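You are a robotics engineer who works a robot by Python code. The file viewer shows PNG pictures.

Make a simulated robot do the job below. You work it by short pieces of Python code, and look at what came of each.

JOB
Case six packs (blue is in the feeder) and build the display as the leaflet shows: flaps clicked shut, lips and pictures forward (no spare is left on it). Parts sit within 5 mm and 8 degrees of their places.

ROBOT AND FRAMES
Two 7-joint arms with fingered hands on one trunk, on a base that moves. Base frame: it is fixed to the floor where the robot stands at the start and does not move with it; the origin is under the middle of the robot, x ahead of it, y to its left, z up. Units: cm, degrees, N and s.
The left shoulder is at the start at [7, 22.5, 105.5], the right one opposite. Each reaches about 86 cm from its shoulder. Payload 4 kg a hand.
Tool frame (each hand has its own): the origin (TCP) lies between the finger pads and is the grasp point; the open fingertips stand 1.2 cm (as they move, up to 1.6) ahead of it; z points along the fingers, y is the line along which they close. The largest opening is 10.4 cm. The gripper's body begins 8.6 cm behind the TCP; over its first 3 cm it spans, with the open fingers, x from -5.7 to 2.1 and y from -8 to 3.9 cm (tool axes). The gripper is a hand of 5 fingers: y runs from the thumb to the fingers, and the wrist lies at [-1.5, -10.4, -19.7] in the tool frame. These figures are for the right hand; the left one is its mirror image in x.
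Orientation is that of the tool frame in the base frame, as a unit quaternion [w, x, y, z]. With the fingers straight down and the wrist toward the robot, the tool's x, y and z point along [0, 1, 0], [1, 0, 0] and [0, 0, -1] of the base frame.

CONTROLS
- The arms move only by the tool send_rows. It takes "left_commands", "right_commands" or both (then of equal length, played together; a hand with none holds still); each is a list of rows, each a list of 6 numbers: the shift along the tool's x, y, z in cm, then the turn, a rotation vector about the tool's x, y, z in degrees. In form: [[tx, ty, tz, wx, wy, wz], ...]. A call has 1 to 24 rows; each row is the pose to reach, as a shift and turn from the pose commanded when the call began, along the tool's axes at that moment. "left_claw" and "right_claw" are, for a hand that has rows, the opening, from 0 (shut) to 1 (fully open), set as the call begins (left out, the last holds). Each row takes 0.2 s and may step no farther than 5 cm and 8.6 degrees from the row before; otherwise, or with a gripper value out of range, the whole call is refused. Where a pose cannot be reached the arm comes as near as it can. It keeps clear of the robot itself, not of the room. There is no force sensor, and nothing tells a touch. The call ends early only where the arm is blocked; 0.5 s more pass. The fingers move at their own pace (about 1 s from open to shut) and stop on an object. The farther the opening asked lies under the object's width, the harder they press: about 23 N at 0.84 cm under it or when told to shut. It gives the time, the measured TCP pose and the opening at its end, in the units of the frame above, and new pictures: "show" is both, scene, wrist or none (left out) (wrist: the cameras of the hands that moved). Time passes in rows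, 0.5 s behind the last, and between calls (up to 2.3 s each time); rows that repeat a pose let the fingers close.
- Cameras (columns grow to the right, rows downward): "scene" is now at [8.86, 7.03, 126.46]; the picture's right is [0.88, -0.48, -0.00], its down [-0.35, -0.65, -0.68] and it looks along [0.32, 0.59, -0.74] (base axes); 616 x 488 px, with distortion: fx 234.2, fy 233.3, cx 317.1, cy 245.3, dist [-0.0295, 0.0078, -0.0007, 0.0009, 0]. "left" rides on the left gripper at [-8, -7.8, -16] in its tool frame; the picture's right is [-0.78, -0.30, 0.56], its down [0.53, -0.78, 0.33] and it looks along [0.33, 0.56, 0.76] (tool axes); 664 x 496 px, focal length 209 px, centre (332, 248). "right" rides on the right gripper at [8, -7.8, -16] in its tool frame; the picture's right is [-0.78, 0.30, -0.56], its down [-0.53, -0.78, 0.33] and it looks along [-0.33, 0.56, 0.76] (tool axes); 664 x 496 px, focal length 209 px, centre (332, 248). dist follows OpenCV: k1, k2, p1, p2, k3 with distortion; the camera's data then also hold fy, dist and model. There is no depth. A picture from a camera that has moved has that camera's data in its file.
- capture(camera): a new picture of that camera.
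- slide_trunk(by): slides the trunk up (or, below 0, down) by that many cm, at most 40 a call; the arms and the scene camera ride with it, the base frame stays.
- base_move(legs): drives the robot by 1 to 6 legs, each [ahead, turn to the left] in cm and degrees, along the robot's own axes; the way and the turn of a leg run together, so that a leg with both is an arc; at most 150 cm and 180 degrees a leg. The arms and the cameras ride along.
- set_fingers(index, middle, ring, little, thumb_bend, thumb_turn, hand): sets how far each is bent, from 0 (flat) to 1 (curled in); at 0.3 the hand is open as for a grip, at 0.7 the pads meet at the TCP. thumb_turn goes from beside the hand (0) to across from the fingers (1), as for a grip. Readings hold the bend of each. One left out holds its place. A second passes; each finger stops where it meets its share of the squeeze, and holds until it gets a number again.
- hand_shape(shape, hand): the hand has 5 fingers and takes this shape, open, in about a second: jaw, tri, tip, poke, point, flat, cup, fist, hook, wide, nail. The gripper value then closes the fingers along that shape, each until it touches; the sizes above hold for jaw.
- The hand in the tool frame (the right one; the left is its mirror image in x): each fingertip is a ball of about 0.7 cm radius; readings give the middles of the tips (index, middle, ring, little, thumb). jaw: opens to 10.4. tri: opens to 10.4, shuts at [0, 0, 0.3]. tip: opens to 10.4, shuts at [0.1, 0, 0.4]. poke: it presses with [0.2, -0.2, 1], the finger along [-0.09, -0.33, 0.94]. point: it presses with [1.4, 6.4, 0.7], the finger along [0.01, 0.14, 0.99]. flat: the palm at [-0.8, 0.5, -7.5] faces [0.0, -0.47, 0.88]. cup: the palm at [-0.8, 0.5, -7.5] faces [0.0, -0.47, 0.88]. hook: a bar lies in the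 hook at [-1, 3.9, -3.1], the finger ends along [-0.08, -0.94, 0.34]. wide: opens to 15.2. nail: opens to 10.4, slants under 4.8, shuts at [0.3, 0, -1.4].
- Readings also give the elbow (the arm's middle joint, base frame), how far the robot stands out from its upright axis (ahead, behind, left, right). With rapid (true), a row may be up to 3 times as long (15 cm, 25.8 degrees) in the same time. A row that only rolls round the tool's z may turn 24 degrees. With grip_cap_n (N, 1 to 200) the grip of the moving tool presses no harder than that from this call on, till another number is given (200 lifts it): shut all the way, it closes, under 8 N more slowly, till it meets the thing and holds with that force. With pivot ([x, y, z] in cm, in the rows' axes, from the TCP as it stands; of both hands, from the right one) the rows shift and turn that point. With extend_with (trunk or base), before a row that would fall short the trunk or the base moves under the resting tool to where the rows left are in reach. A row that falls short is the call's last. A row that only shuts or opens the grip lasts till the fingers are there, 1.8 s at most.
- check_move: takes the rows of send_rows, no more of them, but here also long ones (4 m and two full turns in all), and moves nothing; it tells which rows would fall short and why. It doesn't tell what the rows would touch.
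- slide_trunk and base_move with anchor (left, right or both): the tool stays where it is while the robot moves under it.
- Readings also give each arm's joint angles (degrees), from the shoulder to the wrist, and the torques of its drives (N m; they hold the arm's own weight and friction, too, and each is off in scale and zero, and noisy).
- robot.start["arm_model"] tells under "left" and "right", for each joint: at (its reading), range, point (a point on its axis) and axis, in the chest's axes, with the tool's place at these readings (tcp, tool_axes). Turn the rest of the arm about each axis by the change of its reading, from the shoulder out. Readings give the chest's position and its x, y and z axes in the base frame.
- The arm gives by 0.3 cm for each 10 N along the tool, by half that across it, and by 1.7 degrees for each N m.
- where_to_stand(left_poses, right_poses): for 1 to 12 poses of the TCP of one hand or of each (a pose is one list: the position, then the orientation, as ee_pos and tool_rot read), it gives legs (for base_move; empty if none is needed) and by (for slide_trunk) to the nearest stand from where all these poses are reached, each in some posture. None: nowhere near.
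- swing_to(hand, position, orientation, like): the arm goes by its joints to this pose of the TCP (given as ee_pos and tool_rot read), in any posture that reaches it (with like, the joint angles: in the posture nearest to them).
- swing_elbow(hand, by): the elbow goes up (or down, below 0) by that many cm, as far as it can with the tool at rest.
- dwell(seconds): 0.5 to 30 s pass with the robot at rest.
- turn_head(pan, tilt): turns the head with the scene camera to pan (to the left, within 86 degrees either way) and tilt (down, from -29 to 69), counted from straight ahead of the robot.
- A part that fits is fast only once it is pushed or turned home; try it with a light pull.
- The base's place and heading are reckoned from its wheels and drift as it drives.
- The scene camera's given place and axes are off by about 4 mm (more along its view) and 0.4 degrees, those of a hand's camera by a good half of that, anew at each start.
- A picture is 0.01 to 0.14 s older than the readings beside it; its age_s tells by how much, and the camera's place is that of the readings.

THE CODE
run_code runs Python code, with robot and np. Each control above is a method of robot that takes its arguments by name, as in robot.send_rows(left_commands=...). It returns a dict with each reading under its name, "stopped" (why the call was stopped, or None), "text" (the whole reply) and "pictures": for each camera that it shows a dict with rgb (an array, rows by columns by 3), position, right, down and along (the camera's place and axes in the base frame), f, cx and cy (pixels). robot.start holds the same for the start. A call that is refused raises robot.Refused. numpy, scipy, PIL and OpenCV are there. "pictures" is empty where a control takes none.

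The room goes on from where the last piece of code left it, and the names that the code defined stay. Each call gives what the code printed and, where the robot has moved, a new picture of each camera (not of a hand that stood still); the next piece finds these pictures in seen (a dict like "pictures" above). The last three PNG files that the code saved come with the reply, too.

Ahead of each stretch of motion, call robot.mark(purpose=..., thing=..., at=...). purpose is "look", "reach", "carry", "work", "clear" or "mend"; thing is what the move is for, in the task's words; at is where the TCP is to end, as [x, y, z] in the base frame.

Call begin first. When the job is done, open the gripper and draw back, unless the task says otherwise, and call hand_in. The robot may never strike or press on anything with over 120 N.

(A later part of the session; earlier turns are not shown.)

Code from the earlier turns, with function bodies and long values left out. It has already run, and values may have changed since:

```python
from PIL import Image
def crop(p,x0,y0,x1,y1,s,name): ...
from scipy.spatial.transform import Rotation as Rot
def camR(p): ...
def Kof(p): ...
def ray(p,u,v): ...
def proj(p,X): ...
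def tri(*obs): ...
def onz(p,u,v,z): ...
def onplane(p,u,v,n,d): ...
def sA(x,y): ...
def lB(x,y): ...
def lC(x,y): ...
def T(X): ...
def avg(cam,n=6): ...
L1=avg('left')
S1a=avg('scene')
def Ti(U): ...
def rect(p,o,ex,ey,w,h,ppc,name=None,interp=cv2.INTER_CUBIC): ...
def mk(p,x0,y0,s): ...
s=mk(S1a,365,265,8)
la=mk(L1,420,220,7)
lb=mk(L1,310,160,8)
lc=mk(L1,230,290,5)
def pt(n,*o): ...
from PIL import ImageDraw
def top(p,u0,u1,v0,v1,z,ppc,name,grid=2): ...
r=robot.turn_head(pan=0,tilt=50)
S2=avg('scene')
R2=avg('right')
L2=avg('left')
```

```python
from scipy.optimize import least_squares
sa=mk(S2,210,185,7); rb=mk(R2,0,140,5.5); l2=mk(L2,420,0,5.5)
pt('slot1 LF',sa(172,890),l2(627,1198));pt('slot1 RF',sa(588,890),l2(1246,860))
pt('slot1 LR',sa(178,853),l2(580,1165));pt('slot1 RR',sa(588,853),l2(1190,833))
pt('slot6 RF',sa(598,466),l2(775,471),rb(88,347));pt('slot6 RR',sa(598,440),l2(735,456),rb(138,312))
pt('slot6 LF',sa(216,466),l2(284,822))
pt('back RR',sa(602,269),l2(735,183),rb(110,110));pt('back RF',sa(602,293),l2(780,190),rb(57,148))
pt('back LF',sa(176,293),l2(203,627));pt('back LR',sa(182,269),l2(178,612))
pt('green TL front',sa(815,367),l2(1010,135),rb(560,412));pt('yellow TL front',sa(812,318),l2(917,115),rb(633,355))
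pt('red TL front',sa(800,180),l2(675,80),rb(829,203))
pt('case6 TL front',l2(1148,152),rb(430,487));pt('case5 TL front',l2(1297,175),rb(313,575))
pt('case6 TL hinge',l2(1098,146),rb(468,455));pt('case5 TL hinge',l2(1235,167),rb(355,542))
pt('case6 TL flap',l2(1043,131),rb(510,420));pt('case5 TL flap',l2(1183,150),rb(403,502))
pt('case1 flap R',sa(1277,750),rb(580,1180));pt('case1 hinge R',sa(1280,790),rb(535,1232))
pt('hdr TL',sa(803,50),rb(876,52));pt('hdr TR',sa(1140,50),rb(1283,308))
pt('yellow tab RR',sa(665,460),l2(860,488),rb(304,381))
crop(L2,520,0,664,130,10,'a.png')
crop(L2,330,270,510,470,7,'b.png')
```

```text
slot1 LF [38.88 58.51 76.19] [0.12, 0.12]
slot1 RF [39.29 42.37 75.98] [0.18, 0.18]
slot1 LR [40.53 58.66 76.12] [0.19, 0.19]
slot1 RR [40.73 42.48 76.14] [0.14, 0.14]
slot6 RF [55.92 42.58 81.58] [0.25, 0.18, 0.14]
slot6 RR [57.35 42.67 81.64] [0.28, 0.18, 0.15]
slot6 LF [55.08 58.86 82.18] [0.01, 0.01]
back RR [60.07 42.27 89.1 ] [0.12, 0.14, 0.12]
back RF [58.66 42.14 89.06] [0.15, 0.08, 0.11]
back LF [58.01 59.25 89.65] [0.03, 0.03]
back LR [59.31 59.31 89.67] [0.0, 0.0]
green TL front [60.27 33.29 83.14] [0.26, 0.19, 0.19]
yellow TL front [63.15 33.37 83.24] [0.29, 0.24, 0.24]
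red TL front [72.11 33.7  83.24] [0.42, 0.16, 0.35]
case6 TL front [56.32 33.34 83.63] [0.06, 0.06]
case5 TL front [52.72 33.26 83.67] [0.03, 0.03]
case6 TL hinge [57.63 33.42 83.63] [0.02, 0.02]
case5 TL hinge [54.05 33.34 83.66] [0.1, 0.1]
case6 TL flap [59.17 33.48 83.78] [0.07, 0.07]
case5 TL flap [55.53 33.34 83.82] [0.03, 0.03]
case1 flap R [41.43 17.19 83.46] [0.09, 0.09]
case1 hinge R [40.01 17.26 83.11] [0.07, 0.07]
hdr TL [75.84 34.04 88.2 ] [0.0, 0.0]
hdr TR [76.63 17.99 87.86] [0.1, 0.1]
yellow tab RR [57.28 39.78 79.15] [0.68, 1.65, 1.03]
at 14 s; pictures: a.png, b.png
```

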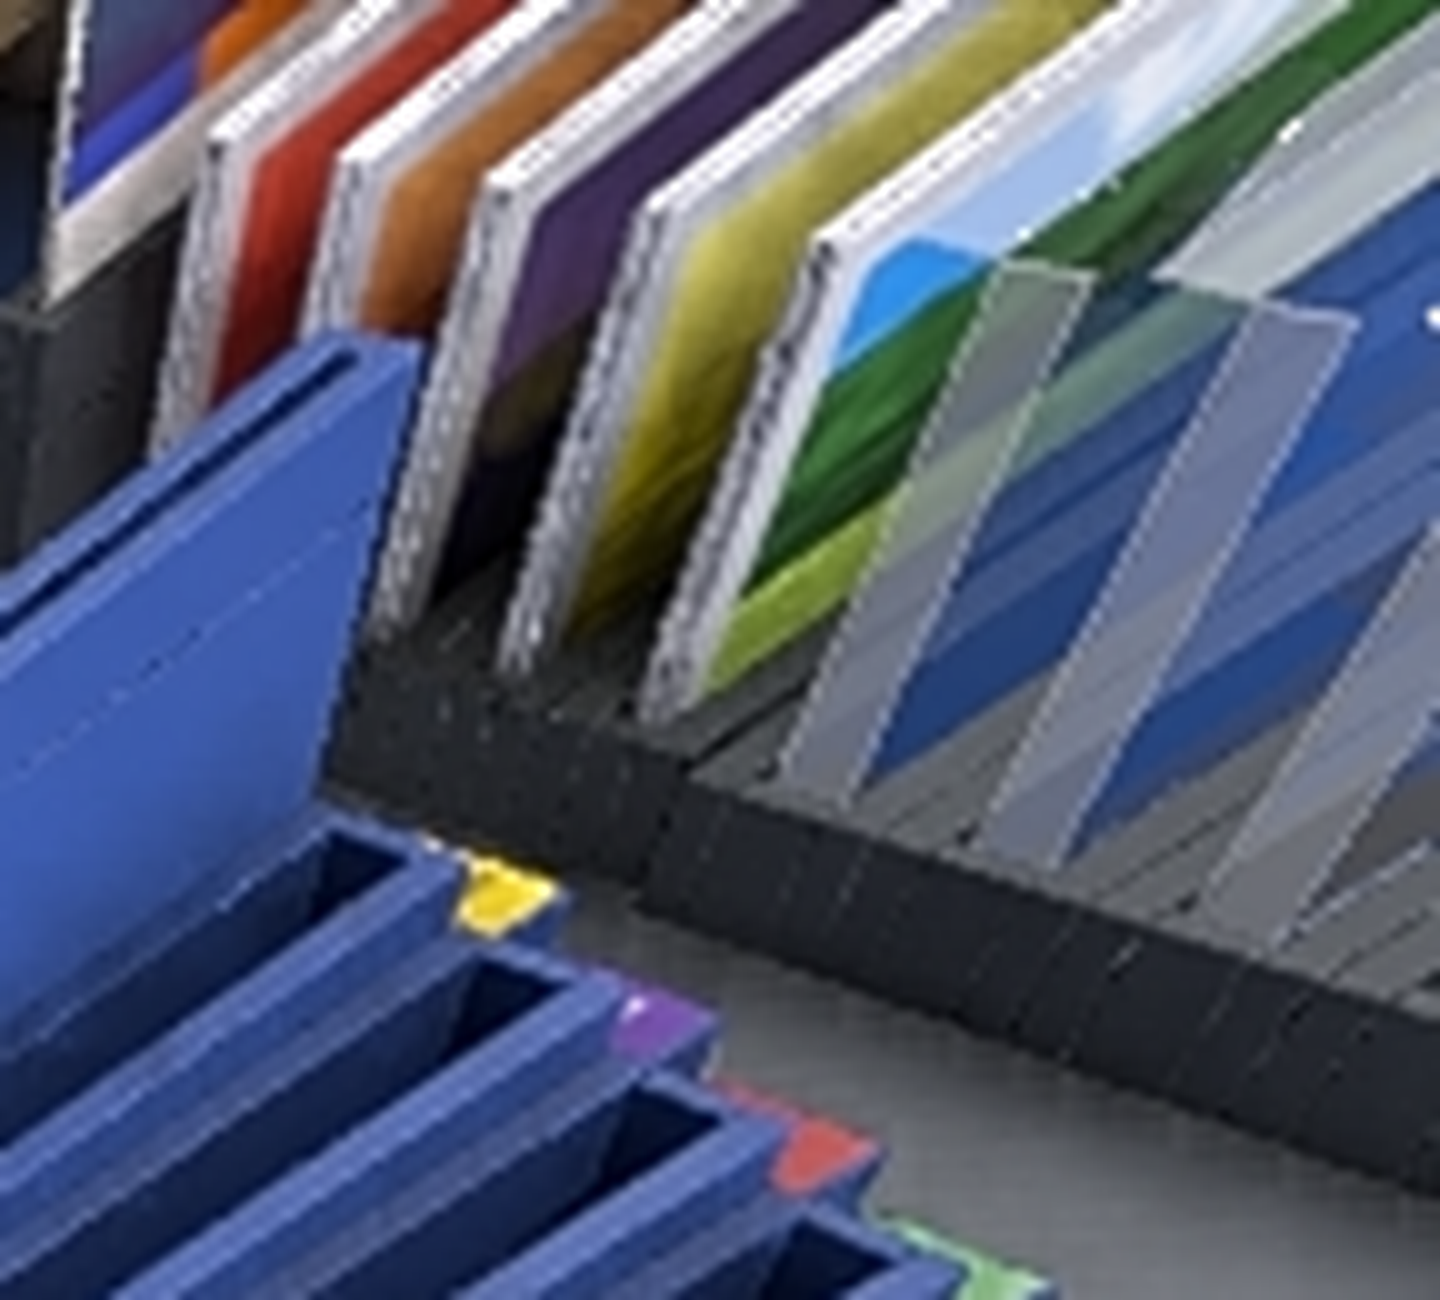

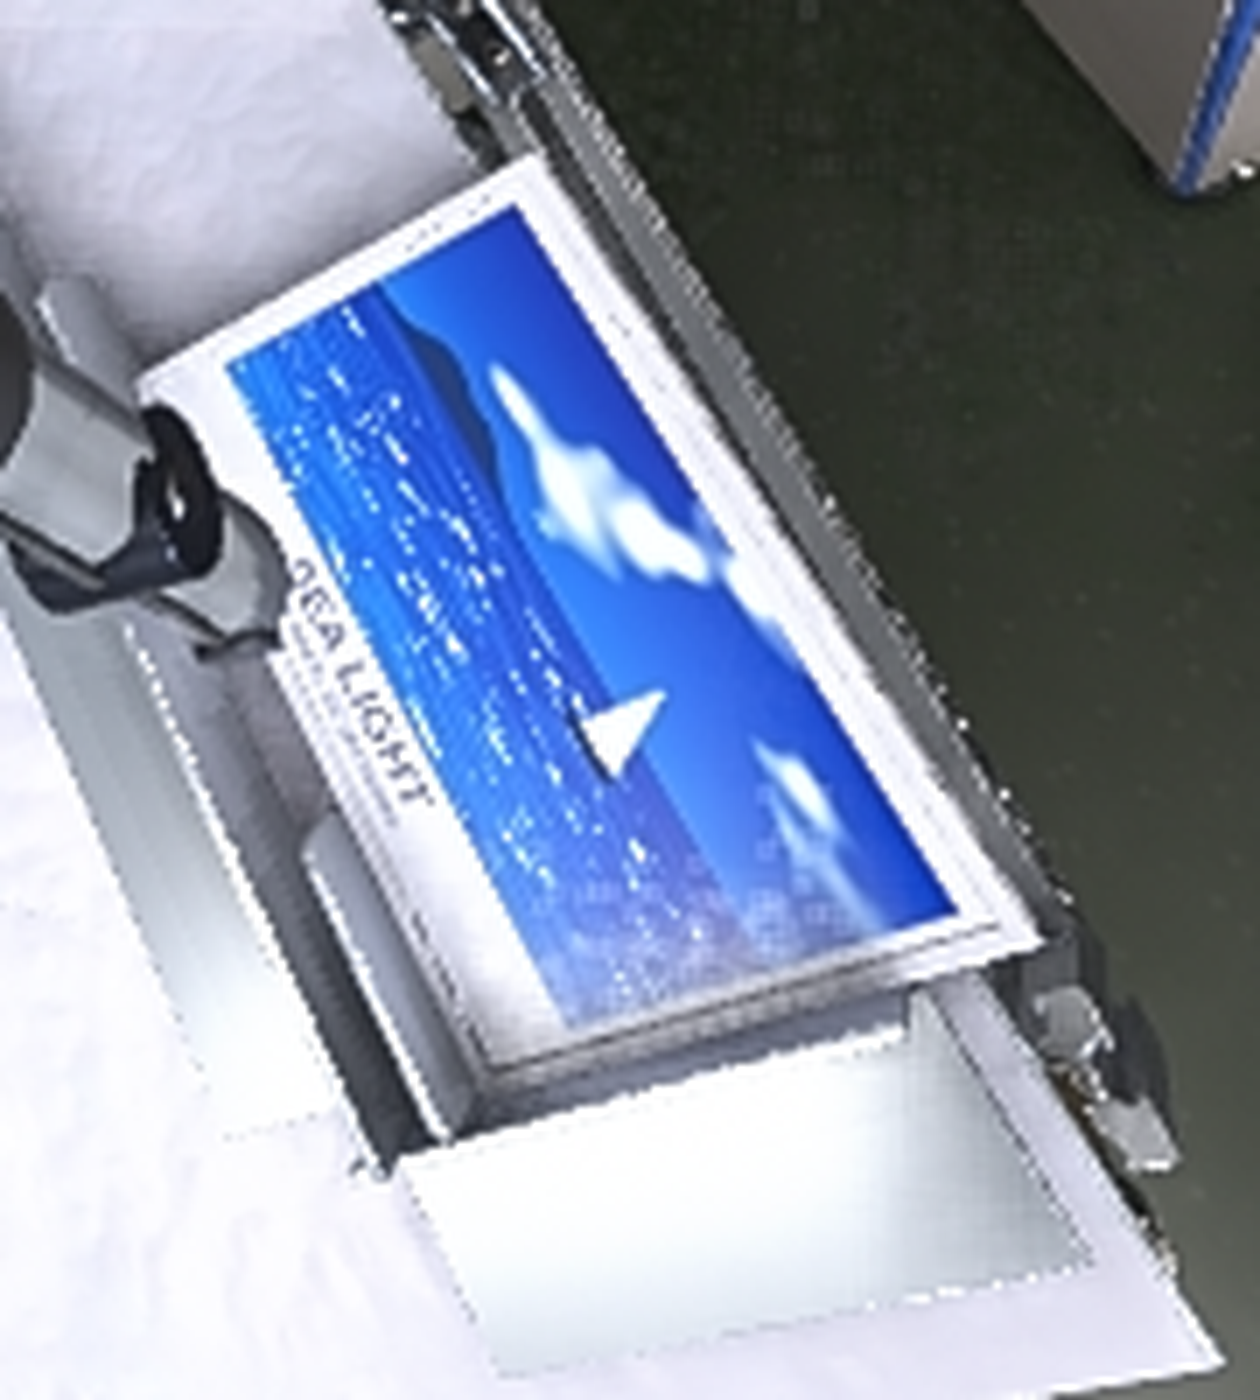

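```python
def Rz(a): 
    a=np.radians(a);c,s_=np.cos(a),np.sin(a); return np.array([[c,-s_,0],[s_,c,0],[0,0,1]])
def corr(p,c,shift=None):
    # c: 3 shift (cam axes, cm) + 3 rot (deg, cam axes)
    R=camR(p); U,_,Vt=np.linalg.svd(R); R=U@Vt
    pos=np.array(p['position'],float)+R@np.array(c[:3]); R=R@Rot.from_rotvec(np.radians(c[3:6])).as_matrix()
    if shift is not None:
        M=Rz(shift[2]); pos=M@pos+np.array([shift[0],shift[1],0]); R=M@R
    q=dict(p); q.update(position=pos,right=R[:,0],down=R[:,1],along=R[:,2]); return q
def dpt(d,i,sv,su):  # slot i (1..6) corner; sv=+1 left, su=+1 rear
    return Ti(np.array(d[:3])+Rz(d[3])@np.array([(i-1)*d[4]+su*d[7],sv*d[6],(i-1)*d[5]]))
def bpt(d,sv,su):
    return Ti(np.array(d[:3])+Rz(d[3])@np.array([d[8]+(d[9] if su>0 else 0),sv*d[10],d[11]]))
def rpt(k,i,sv,w): # case i top: w=0 front,1 hinge,2 flap end
    return Ti(np.array(k[:3])+Rz(k[3])@np.array([(i-1)*k[4]+[-k[6]/2,k[6]/2,k[6]/2+k[7]][w],sv*k[5],k[8] if w==2 else 0]))
def ppt(k,j,sv): # pack j top front
    return Ti(np.array(k[:3])+Rz(k[3])@np.array([k[9]+(j-1)*k[10],sv*k[11],k[12]]))
OB=[]
def add(nm,f,xy,fn,w=1.): OB.append((nm,np.array(f(*xy)[1:]),fn,w))
for i,c in {6:[(247,803),(284,822),(735,456),(775,471)],5:[(307,868),(345,891),(815,525),(860,543)],4:[(372,938),(412,965),(903,596),(947,617)],3:[(437,1008),(481,1037),(993,669),(1039,694)],2:[(509,1083),(553,1116),(1088,751),(1140,776)],1:[(580,1165),(627,1198),(1190,833),(1246,860)]}.items():
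    for xy,(sv,su) in zip(c,[(1,1),(1,-1),(-1,1),(-1,-1)]): add('L2',l2,xy,lambda d,k,i=i,sv=sv,su=su:dpt(d,i,sv,su))
for i,c in {1:[(620,997),None,(968,592),(1017,645)],2:[(544,880),(581,952),(866,497),(906,545)],3:[(464,780),(497,838),(768,408),(803,450)],4:[(388,685),(415,745),None,None],5:[(319,598),(338,650),None,None],6:[(250,521),(269,563),None,None]}.items():
    for xy,(sv,su) in zip(c,[(1,1),(1,-1),(-1,1),(-1,-1)]):
        if xy: add('L1',lc,xy,lambda d,k,i=i,sv=sv,su=su:dpt(d,i,sv,su))
for i,c in {1:[(178,853),(172,890),(588,853),(588,890)],6:[None,(216,466),(598,440),(598,466)],3:[None,(194,713),None,(594,713)]}.items():
    for xy,(sv,su) in zip(c,[(1,1),(1,-1),(-1,1),(-1,-1)]):
        if xy: add('S2',sa,xy,lambda d,k,i=i,sv=sv,su=su:dpt(d,i,sv,su),.7)
add('R2',rb,(88,347),lambda d,k:dpt(d,6,-1,-1));add('R2',rb,(138,312),lambda d,k:dpt(d,6,-1,1))
for nm,f,c in [('L2',l2,[(178,612),(203,627),(735,183),(780,190)]),('S2',sa,[(182,269),(176,293),(602,269),(602,293)]),('R2',rb,[None,None,(110,110),(57,148)]),('L1',lc,[(31,503),(49,552),None,None])]:
    for xy,(sv,su) in zip(c,[(1,1),(1,-1),(-1,1),(-1,-1)]):
        if xy: add(nm,f,xy,lambda d,k,sv=sv,su=su:bpt(d,sv,su))
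def addc(nm,f,i,sv,c,wt=1.):
    for w,xy in enumerate(c):
        if xy: add(nm,f,xy,lambda d,k,i=i,sv=sv,w=w:rpt(k,i,sv,w),wt)
addc('L1',la,1,-1,[(1200,342),(1070,287),(950,232)]);addc('L1',la,1,1,[(461,1199),(370,1117),(274,1041)])
addc('L1',la,2,-1,[(877,213),(775,165),(672,120)]);addc('L1',la,2,1,[(226,993),(152,927),(72,862)]);addc('L1',la,3,-1,[(612,103),(527,68),(443,30)])
addc('L1',lb,5,-1,[(1120,413),None,(978,347)]);addc('L1',lb,6,-1,[(947,342),None,(820,285)]);addc('L1',lb,5,1,[None,None,(466,1022)]);addc('L1',lb,4,1,[None,None,(606,1152)]);addc('L1',lb,6,1,[None,None,(343,914)])
for i,c in {1:[(493,1283),(535,1232),(580,1180)],2:[(607,1147),(645,1100),(685,1052)],3:[(708,1022),(742,980),(777,938)],4:[(797,917),(828,880),(860,840)],5:[None,(905,785),(937,748)]}.items(): addc('R2',rb,i,-1,c)
for i,c in {3:[(42,787),(93,745),(148,696)],4:[(187,675),(232,636),(283,592)],5:[(313,575),(355,542),(403,502)],6:[(430,487),(468,455),(510,420)]}.items(): addc('R2',rb,i,1,c)
l3=mk(L2,520,0,10)
addc('L2',l3,6,1,[(1090,275),(1003,258),(920,238)]);addc('L2',l3,5,1,[(1358,320),(1260,300),(1158,272)])
addc('S2',sa,1,-1,[None,(1280,790),(1277,750)],.7);addc('S2',sa,1,1,[None,(832,792),(832,755)],.7);addc('S2',sa,2,-1,[None,(1260,700),(1256,662)],.7)
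addc('S1',s,1,-1,[None,(485,815),(530,785)],.7);addc('S1',s,1,1,[None,(70,357),(103,338)],.7);addc('S1',s,2,-1,[None,(585,750),(628,718)],.7);addc('S1',s,3,-1,[None,(680,685),(722,655)],.7);addc('S1',s,4,-1,[None,(768,625),(808,595)],.7);addc('S1',s,5,-1,[None,(850,570),(887,540)],.7)
for nm,f,sv,c in [('R2',rb,1,[(560,412),(633,355),(703,298),(768,248),(829,203)]),('L2',l3,1,[(838,243),(665,212),(512,190),(362,162),(230,145)]),('L1',lb,1,[(335,880),(248,806),(173,735),None,None]),('L1',lb,-1,[(770,300),(660,252),(558,207),(467,172),(380,137)])]:
    for j,xy in enumerate(c):
        if xy: add(nm,f,xy,lambda d,k,j=j,sv=sv:ppt(k,j+1,sv),.7)
PIC=dict(L1=(L1,'l',1),S1=(S1a,'s',1),L2=(L2,'l',0),R2=(R2,'r',0),S2=(S2,'s',0))
d0=[39.8,50.5,76.1,1.5,3.3,1.17,8.1,.8,18.5,1.3,8.5,13.2]; k0=[39.2,25.1,83.5,1.5,3.55,7.85,1.35,1.45,.2,21.2,2.95,7.4,0]
def unpack(x): return x[:12],x[12:25],dict(l=x[25:31],r=x[31:37],s=x[37:43]),x[43:46]
def res(x):
    d,k,C,sh=unpack(x)
    cams={n:corr(p,C[c],sh if f else None) for n,(p,c,f) in PIC.items()}
    e=[(proj(cams[n],fn(d,k))[0]-uv)*w/.5 for n,uv,fn,w in OB]
    pr=[C['l'][:3]/.15,C['l'][3:]/.2,C['r'][:3]/.15,C['r'][3:]/.2,C['s'][:3]/.35,C['s'][3:]/.35]
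    return np.concatenate(e+pr)
sol=least_squares(res,np.r_[d0,k0,np.zeros(21)],loss='soft_l1')
dD,kK,CC,sh=unpack(sol.x); print('disp',dD,'\nrack',kK,'\n',CC,sh); print(np.sqrt(np.mean((sol.fun[:-18]*.5)**2)))
cov=np.linalg.inv(sol.jac.T@sol.jac); print(np.sqrt(np.diag(cov))[:25])
l4=mk(L2,330,270,7)
crop(S2,0,280,120,410,9,'a.png')
```

```text
disp [39.79 50.35 75.01  1.38  3.32  1.19  8.19  0.8  18.54  1.45  8.57 13.56] 
rack [38.94 25.04 83.01  1.41  3.61  7.94  1.32  1.46  0.22 21.41  3.    7.63 -0.53] 
 {'l': array([-0.17,  0.26, -0.03, -0.47,  0.12,  0.16]), 'r': array([ 0.04,  0.11, -0.09, -0.18,  0.06, -0.12]), 's': array([-0.14,  0.26,  0.22, -0.12,  0.25, -0.29])} [1.82 0.86 0.81]
0.41781752409062267
[0.15 0.16 0.23 0.19 0.01 0.02 0.03 0.02 0.1  0.09 0.04 0.12 0.15 0.14 0.21 0.18 0.02 0.03 0.02 0.02 0.04 0.11 0.03 0.05 0.07]
at 14 s; pictures: a.png
```

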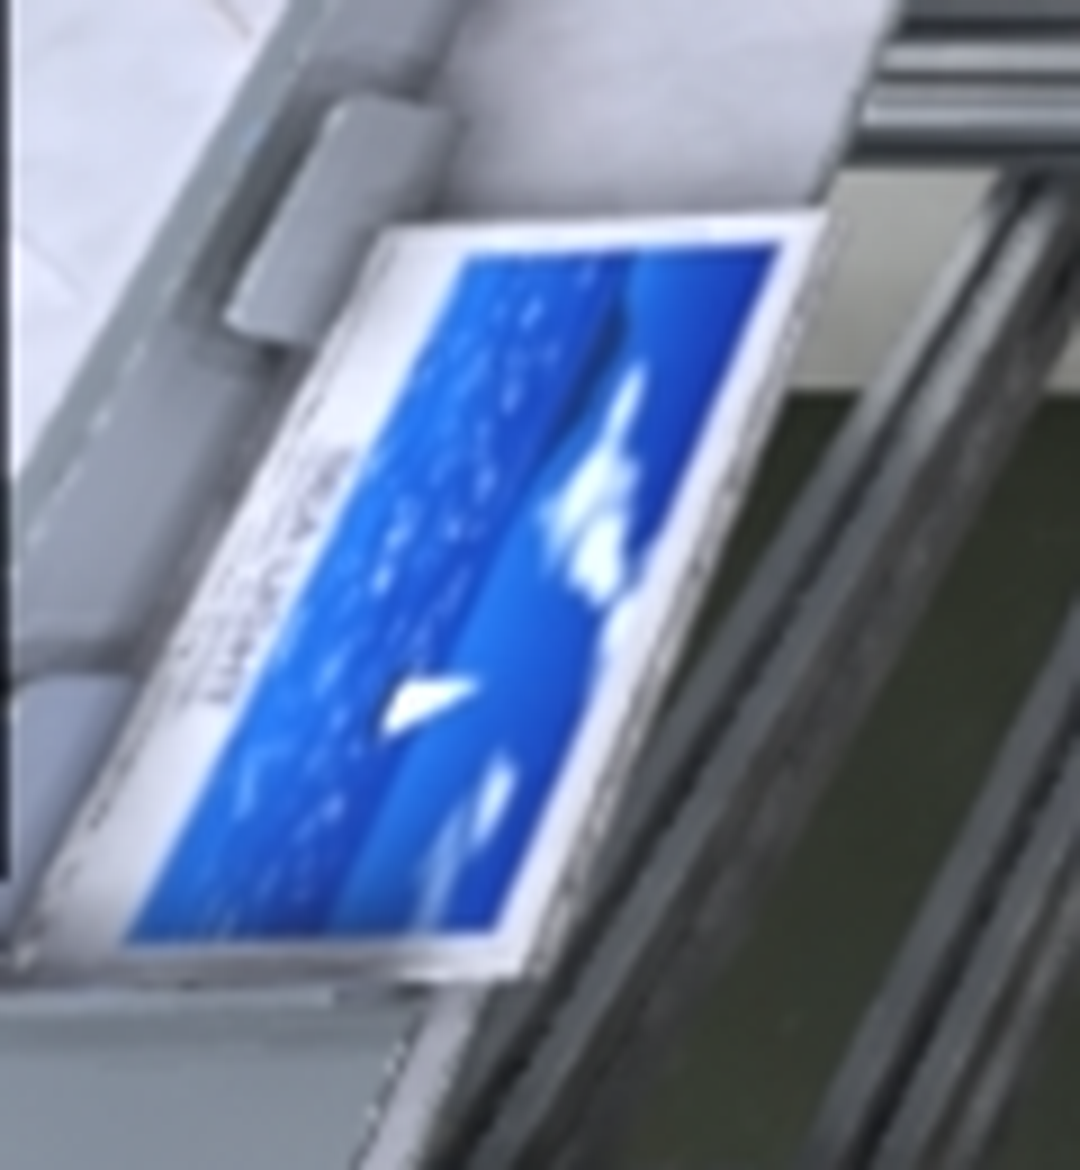

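```python
dO=Ti(dD[:3]);kO=Ti(kK[:3]); th=np.radians(24.9)
dD[:3]=T(dO);dD[3]-=1.4;kK[:3]=T(kO);kK[3]-=1.4; print(dD,kK)
S2c=corr(S2,CC['s']);L2c=corr(L2,CC['l']);R2c=corr(R2,CC['r']);L1c=corr(L1,CC['l'],sh);S1c=corr(S1a,CC['s'],sh)
sf=mk(S2c,0,280,9);l4=mk(L2c,330,270,7)
a=pt('pic TL',sf(783,245),l4(515,205));b=pt('pic TR',sf(497,932),l4(958,910));c=pt('pic BR',sf(122,945),l4(572,1030));d=pt('pic BL',sf(468,258),l4(225,365))
print(np.linalg.norm(a-b),np.linalg.norm(b-c))
a=pt('pack TL',sf(815,212),l4(528,152));b=pt('pack TR',sf(520,965),l4(997,922));c=pt('pack BR',sf(20,965),l4(487,1075));d=pt('pack BL',sf(385,228),l4(138,375))
print(np.linalg.norm(a-b),np.linalg.norm(b-c),np.linalg.norm(a-d))
sa=mk(S2c,210,185,7); rb=mk(R2c,0,140,5.5); l2=mk(L2c,420,0,5.5);l3=mk(L2c,520,0,10)
pt('mat front left',sa(103,1000),l2(556,1362));pt('disp front left bottom',sa(128,948),l2(551,1298))
pt('yellow tab LF',sa(166,518),l2(235,920))
pt('hdr TL',sa(803,50),rb(876,52));pt('hdr TR',sa(1140,50),rb(1283,308))
for nm,f,xy in [('case6 rim',l3,(850,808)),('case5 rim',l3,(1057,868))]:
    print(nm,T(onplane(*f(*xy),Ti([0,1,0]),kK[1]+kK[5])))
print('green rim',T(onplane(*l3(668,725),Ti([0,1,0]),kK[1]+kK[11])))
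for xy in [(690,775),(635,905),(330,775),(45,320)]: print('rack side',T(onplane(*l3(*xy),Ti([0,1,0]),kK[1]+kK[5]+.6)))
print(T([-14.55,32.4,115.44]))
```

```text
[41.01 49.36 75.01 -0.02  3.32  1.19  8.19  0.8  18.54  1.45  8.57 13.56] [39.54 24.08 83.01  0.01  3.61  7.94  1.32  1.46  0.22 21.41  3.    7.63 -0.53]
pic TL [34.11 82.66 91.09] [0.01, 0.01]
pic TR [20.72 82.33 88.21] [0.01, 0.01]
pic BR [20.64 90.07 87.77] [0.0, 0.0]
pic BL [34.09 90.51 90.49] [0.0, 0.0]
13.696055657469369 7.758930439740019
pack TL [34.71 81.78 91.69] [0.06, 0.06]
pack TR [20.28 81.95 87.68] [0.05, 0.05]
pack BR [20.35 92.26 87.38] [0.04, 0.04]
pack BL [34.69 92.54 90.86] [0.03, 0.03]
14.984002809641813 10.321144048717423 10.792342816142908
mat front left [37.62 61.07 70.3 ] [0.0, 0.0]
disp front left bottom [39.34 60.08 71.53] [0.04, 0.04]
yellow tab LF [55.82 60.13 78.67] [0.06, 0.06]
hdr TL [76.58 32.11 87.74] [0.06, 0.06]
hdr TR [77.04 15.98 87.42] [0.11, 0.11]
case6 rim [56.84 32.02 74.03]
case5 rim [53.25 32.02 74.14]
green rim [60.81 31.71 74.14]
rack side [59.36 32.62 74.36]
rack side [59.41 32.62 71.5 ]
rack side [66.64 32.62 71.9 ]
rack side [75.87 32.62 79.43]
[  0.44  35.51 115.44]
at 14 s; pictures: none, as the robot has not moved
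```

```python
from scipy.spatial.transform import Slerp
ST={'r':r}; CMD={}; LOG=[]
def RT(): return Rz(np.degrees(th))
def upd(res): ST['r']=res; return res
def pose(h,res=None):
    res=res or ST['r']; q=res[h+'_tool_rot']
    return T(res[h+'_ee_pos']), RT().T@Rot.from_quat([q[1],q[2],q[3],q[0]]).as_matrix()
def rv(*a): return Rot.from_rotvec(np.radians(a)).as_matrix()
def side(al): 
    a=np.radians(al); return np.array([[0,np.sin(a),np.cos(a)],[1,0,0],[0,np.cos(a),-np.sin(a)]]).T
DOWN=side(90)
def ang(A,B): return np.degrees(Rot.from_matrix(A.T@B).magnitude())
def plan(p0,R0,wps):
    # wps: (pos,R or None,cm per row[,deg per row]); returns poses
    out=[];p,R=np.array(p0,float),R0
    for w in wps:
        q=np.array(w[0],float);Q=R if w[1] is None else w[1];sp=w[2];asp=w[3] if len(w)>3 else 7.5
        n=max(1,int(np.ceil(max(np.linalg.norm(q-p)/sp,ang(R,Q)/asp)-1e-6)))
        d=Rot.from_matrix(R.T@Q).as_rotvec()
        for i in range(1,n+1): out.append((p+(q-p)*i/n,R@Rot.from_rotvec(d*i/n).as_matrix()))
        p,R=q,Q
    return out
def rows_of(p0,R0,ps): return [list(map(float,np.r_[R0.T@(p-p0),np.degrees(Rot.from_matrix(R0.T@R).as_rotvec())])) for p,R in ps]
def chk(h,poses):
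    p0,R0=pose(h); c=robot.check_move(**{h+'_commands':rows_of(p0,R0,poses)}); return c['text']
def go(right=None,left=None,rc=None,lc_=None,tracked=False,show='none',quiet=False,**kw):
    P_={};B={}
    for h,w in (('right',right),('left',left)):
        if w is None: continue
        B[h]=CMD[h] if (tracked and h in CMD) else pose(h); P_[h]=plan(*B[h],w)
    n=max(len(v) for v in P_.values())
    for h in P_: P_[h]+= [P_[h][-1]]*(n-len(P_[h]))
    i=0
    while i<n:
        m=n-i if n-i<=24 else int(np.ceil((n-i)/np.ceil((n-i)/24)))
        a=dict(kw)
        for h in P_: a[h+'_commands']=rows_of(*B[h],P_[h][i:i+m])
        if i==0:
            if rc is not None: a['right_claw']=rc
            if lc_ is not None: a['left_claw']=lc_
        if show!='none' and i+m>=n: a['show']=show
        res=upd(robot.send_rows(**a)); i+=m
        for h in P_: B[h]=P_[h][i-1]; CMD[h]=B[h]
        if res['stopped']: print('STOPPED',res['stopped']); break
    for h in P_:
        p,R=pose(h)
        if not quiet: print(h,'t',res['time'],'at',p,'err',p-P_[h][-1][0],'rot err',np.degrees(Rot.from_matrix(R@P_[h][-1][1].T).as_rotvec()),'gap',res[h+'_finger_gap'])
    return res
def mark(pu,thing,U): robot.mark(purpose=pu,thing=thing,at=[round(float(x),1) for x in Ti(U)])
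def tips(h):
    p,R=pose(h); return np.array(ST['r'][h+'_fingertips'])@R.T+p
print(pose('right'))
A=side(30)
print(chk('right',[([46,4,100],side(60)),([39.5,11,84],A),([39.5,17.2,80.7],A),([39.5,17.2,92],A),([57.6,42.5,94],A),([57.6,42.5,87],A),([41,42.5,81],A),([57.6,17.2,81],A),([57.6,17.2,95],DOWN),([73,24,82],DOWN),([77,24,86],DOWN),([77,24,100],DOWN),([60,49.4,102],DOWN),([41,49.4,86],DOWN)]))
```

```text
(array([ 54.63,   0.08, 118.2 ]), array([[ 0.01,  1.  ,  0.  ],
       [ 1.  , -0.01,  0.  ],
       [ 0.  ,  0.  , -1.  ]]))
every row is in reach
right fingertips at the last pose, as now bent (base frame): [[21.3, 65.1, 85.7], [22.1, 63.6, 85.6], [22.8, 62.0, 86.0], [23.3, 60.6, 87.9], [11.0, 59.6, 85.8]]
at 14 s; pictures: scene
```

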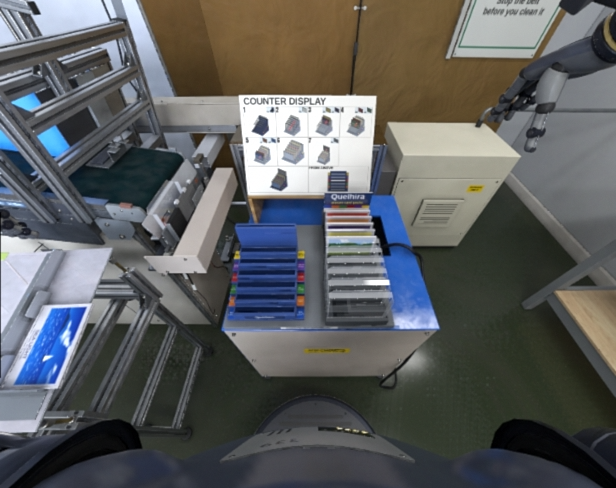

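```python
mark("reach","first case",[39.54,17.2,80.7])
upd(robot.hand_shape(shape='tri',hand='right')); print(ST['r']['right_fingertips'],ST['r']['right_bend'])
res=go(right=[([44,8,99],side(60),4)],rc=0.22,show='wrist'); R3=res['pictures']['right']
print(res['right_fingertips'],res['right_bend'])
res=go(right=[([39.54,11,85.5],side(30),3)])
print(res['text'])
R4=avg('right');S4=avg('scene')
Image.fromarray(R3['rgb']).save('a.png')
crop(R4,60,60,500,440,3,'b.png'); crop(S4,300,210,520,380,6,'c.png')
```

```text
[[0.87, 5.8, 0.29], [-1.0, 5.91, 0.36], [-2.5, -0.8, -5.02], [-3.7, -0.8, -5.51], [0.05, -5.96, 0.26]] [0.31, 0.3, 0.92, 0.92, 0.3, 0.97]
right t 16.8 at [43.87  8.03 99.04] err [-0.13  0.03  0.04] rot err [-0.1  -0.28 -0.12] gap 2.42
[[0.81, 1.53, 0.32], [-0.87, 1.58, 0.3], [-2.48, -0.67, -5.58], [-3.56, -0.78, -6.22], [0.1, -1.76, 0.19]] [0.64, 0.64, 0.96, 0.97, 0.6, 1.0]
right t 18.1 at [41.04 10.03 90.35] err [ 1.5  -0.97  4.85] rot err [-10.75   0.27  -0.15] gap 2.23
time: 18.1
left_ee_pos: [-4.56, 90.62, 107.26]
left_tool_rot: [0.0, 0.543, 0.839, 0.0]
left_finger_gap: 10.38
left_shape: jaw
left_bend: [0.3, 0.3, 0.3, 0.3, 0.3, 0.97]
left_fingertips: [[-0.65, 5.86, 0.29], [1.11, 5.94, 0.4], [2.75, 5.96, 0.04], [4.3, 5.73, -1.87], [0.0, -5.88, 0.19]]
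left_joint angles: [-14.1, 62.1, 65.1, 123.1, 80.9, -107.9, 7.7]
left_joint torques: [4.54, 12.97, 4.98, 0.13, -0.15, 0.61, 0.01]
left_elbow: [-32.06, 81.91, 101.75]
right_ee_pos: [33.0, 26.38, 90.35]
right_tool_rot: [-0.352, 0.491, 0.765, 0.223]
right_finger_gap: 2.23
right_shape: tri
right_bend: [0.61, 0.62, 0.95, 0.96, 0.61, 1.0]
right_fingertips: [[0.76, 1.75, 0.41], [-0.85, 1.76, 0.4], [-2.49, -0.7, -5.5], [-3.73, -0.82, -6.25], [0.02, -1.95, 0.36]]
right_joint angles: [59.8, 93.6, -89.2, 125.1, -54.7, 11.6, -173.8]
right_joint torques: [4.52, 6.0, 6.62, 1.93, 0.11, -0.3, 0.07]
right_elbow: [14.37, -15.39, 115.56]
right hand out of reach, approached as far as the arm can: row 4 (row 4: joint 7 at its end (1 is at the shoulder); short by 2.4 cm and 5.0 degrees)
right joints allow a turn about the tool's z of: [0.0, 0.0]
trunk travel left (down, up): [-65.0, 29.0]
robot x, y, heading: [-14.95, 32.05, 24.1]
stands out: [46.9, 27.0, 59.1, 62.1]
chest position: [-14.57, 32.39, 115.45]
chest axes: [[0.9125, 0.4092, 0.0001], [-0.4092, 0.9125, -0.0003], [-0.0002, 0.0002, 1.0]]
head pan, tilt: [0.0, 50.0]
at 18 s; pictures: scene, right, a.png, b.png, c.png
```

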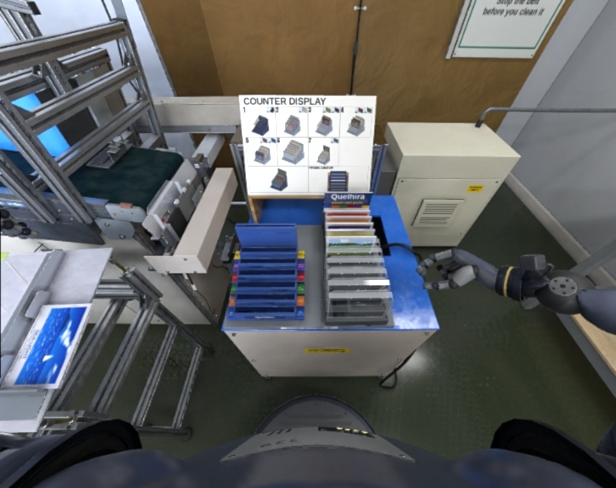

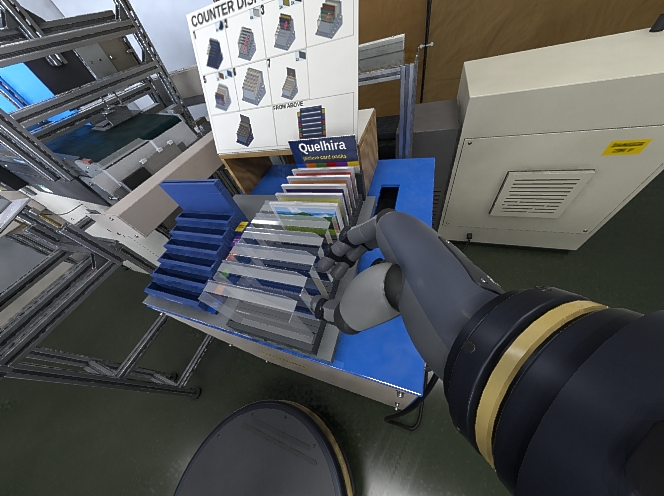

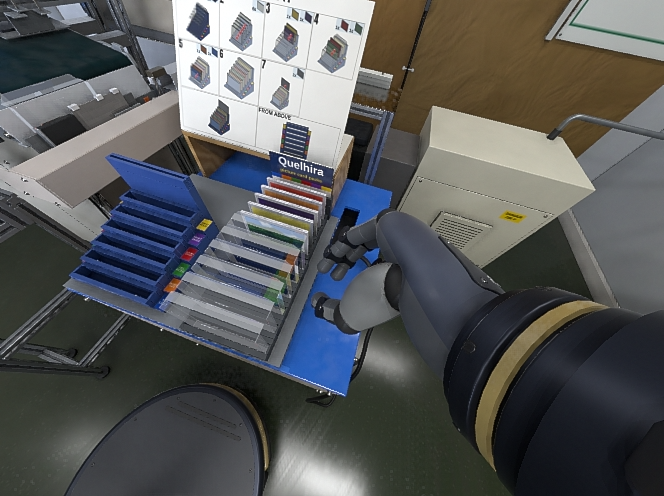

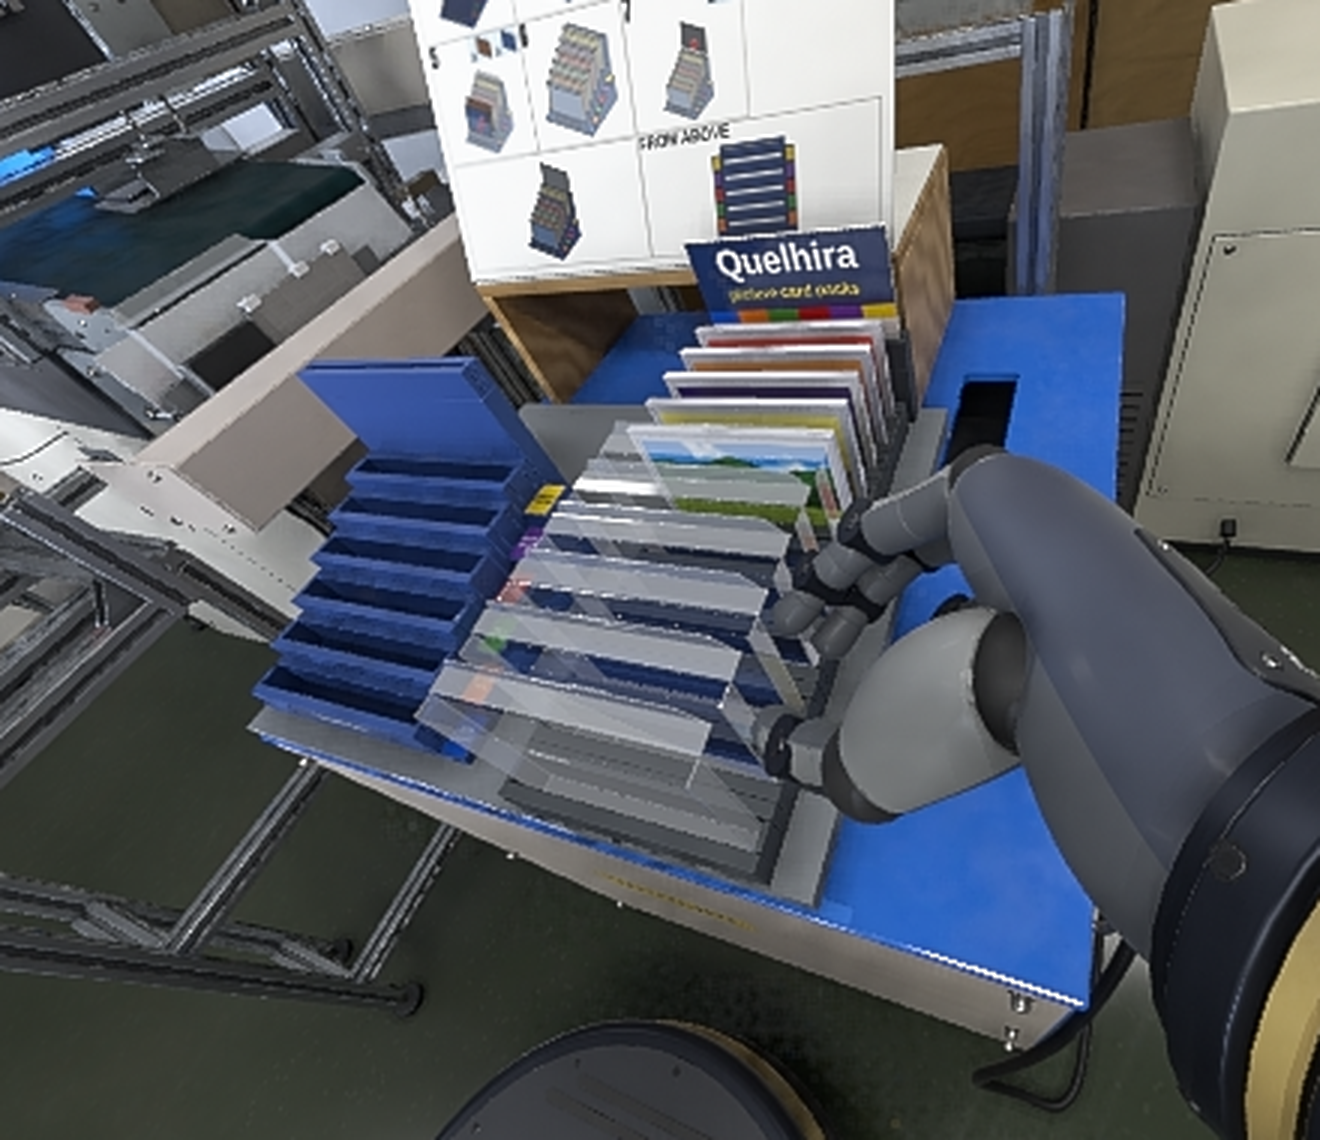

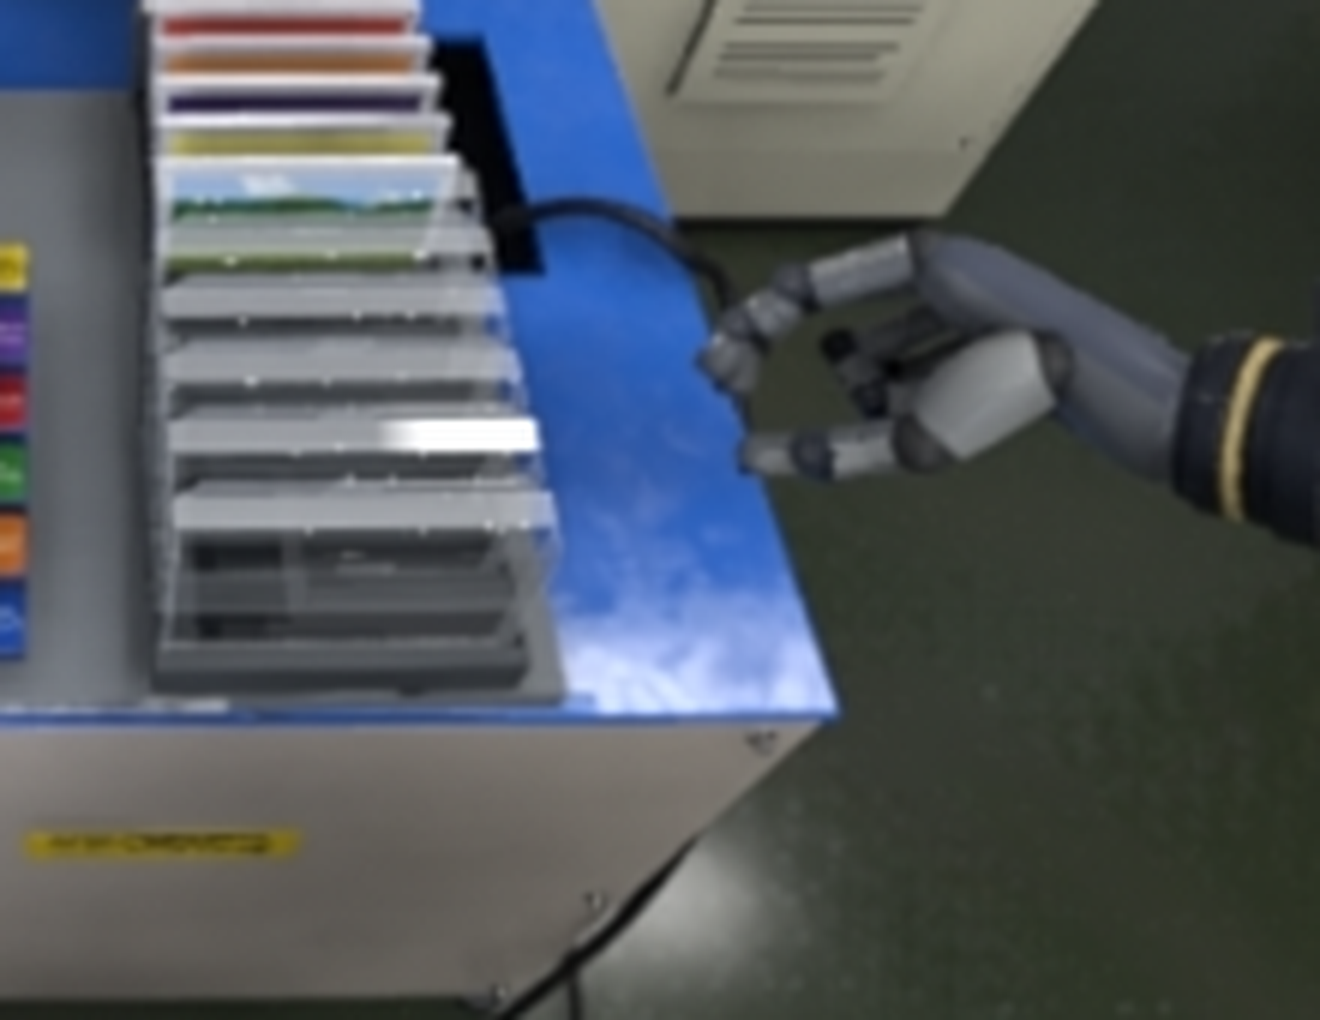

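```python
crop(R4,295,195,425,345,9,'a.png'); crop(S4,405,238,495,298,14,'b.png')
AM=robot.start['arm_model']
def fk(h,q,chest=None,full=False):
    m=AM[h]; R=np.eye(3);t=np.zeros(3);pts=[]
    for i in range(7):
        a=np.array(m['axis'][i]);a=a/np.linalg.norm(a);p=np.array(m['point'][i])
        pts.append(R@p+t)
        Ri=Rot.from_rotvec(a*np.radians(q[i]-m['at'][i])).as_matrix()
        t=R@(p-Ri@p)+t;R=R@Ri
    c=chest or ST['r']; C=RT().T@np.array(c['chest axes']).T; o=T(c['chest position'])
    P_=C@(R@np.array(m['tcp'])+t)+o; Q=C@R@np.array(m['tool_axes']).T
    return (P_,Q,[C@x+o for x in pts]) if full else (P_,Q)
print(fk('right',ST['r']['right_joint angles']),pose('right'))
def iks(h,p,R,n=40,chest=None,seed=0):
    rg=np.array(AM[h]['range']);rs=np.random.RandomState(seed);out=[]
    def f(q):
        a,B=fk(h,q,chest); return np.r_[a-p,np.degrees(Rot.from_matrix(B@R.T).as_rotvec())*.5]
    for _ in range(n):
        s_=least_squares(f,rs.uniform(rg[:,0],rg[:,1]),bounds=(rg[:,0],rg[:,1]),max_nfev=60)
        if s_.cost<1e-3: out.append(s_.x)
    return out
for nm,p,R in [('case1',[39.5,17.2,80.7],side(30)),('slot6',[57.6,42.5,88],side(30))]:
    print(nm)
    for q in sorted(iks('right',np.array(p),R,24),key=lambda q:q[1]): print(q.round(),'elbow',fk('right',q,full=True)[2][3].round())
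```

```text
(array([41.22,  9.92, 90.26]), array([[ 0.01,  1.  ,  0.  ],
       [ 0.65, -0.  ,  0.76],
       [ 0.76, -0.01, -0.65]])) (array([41.04, 10.03, 90.35]), array([[ 0.01,  1.  , -0.  ],
       [ 0.65, -0.  ,  0.76],
       [ 0.76, -0.  , -0.65]]))
case1
[  -1.  -18.   42.  117.   56. -102.   -9.] elbow [ 8. 22. 84.]
[  85.  -14.  142.  117.  -43. -114. -101.] elbow [ 39.  19. 111.]
[ 87. -11. 145. 117. 134. 111.  76.] elbow [ 40.  18. 112.]
[-11.  -4.  29. 117.  66. -86.   0.] elbow [ 3. 14. 83.]
[ -20.   18.   14.  117. -102.   62. -172.] elbow [-2.  2. 85.]
[ -20.   19.   13.  117. -102.   62. -172.] elbow [-2.  2. 85.]
[ -20.   21.   12.  117. -101.   59. -171.] elbow [-2.  1. 86.]
[ -19.   58.  -15.  117.  -78.   20. -172.] elbow [  3. -15.  98.]
[ -9.  69. -32. 117. -49.   9. 166.] elbow [  6. -17. 102.]
[ -5.  70. -37. 117. 145.  -7. -27.] elbow [  7. -18. 103.]
[  11.   75.  -57.  117. -150.   -7.  -89.] elbow [ 10. -19. 106.]
[ 34.  77. -83. 117.  61.  11.  63.] elbow [ 12. -19. 108.]
slot6
[ 16. -18.  -4.  96.  30. -66.  23.] elbow [18. 23. 86.]
[ 21.   1. -23.  96.  38. -54.  43.] elbow [21. 13. 85.]
[ 103.   11. -146.   96.  141.   34.   47.] elbow [ 39.   7. 121.]
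[  34.   19.  -47.   96. -140.   39. -112.] elbow [26.  3. 90.]
[  89.   24. -123.   96.  -24.  -23. -169.] elbow [ 38.   1. 114.]
[  88.   25. -122.   96.  -22.  -23. -172.] elbow [ 38.   0. 113.]
[  58.   30.  -81.   96. -155.   24.  -68.] elbow [ 32.  -2. 100.]
at 18 s; pictures: a.png, b.png
```

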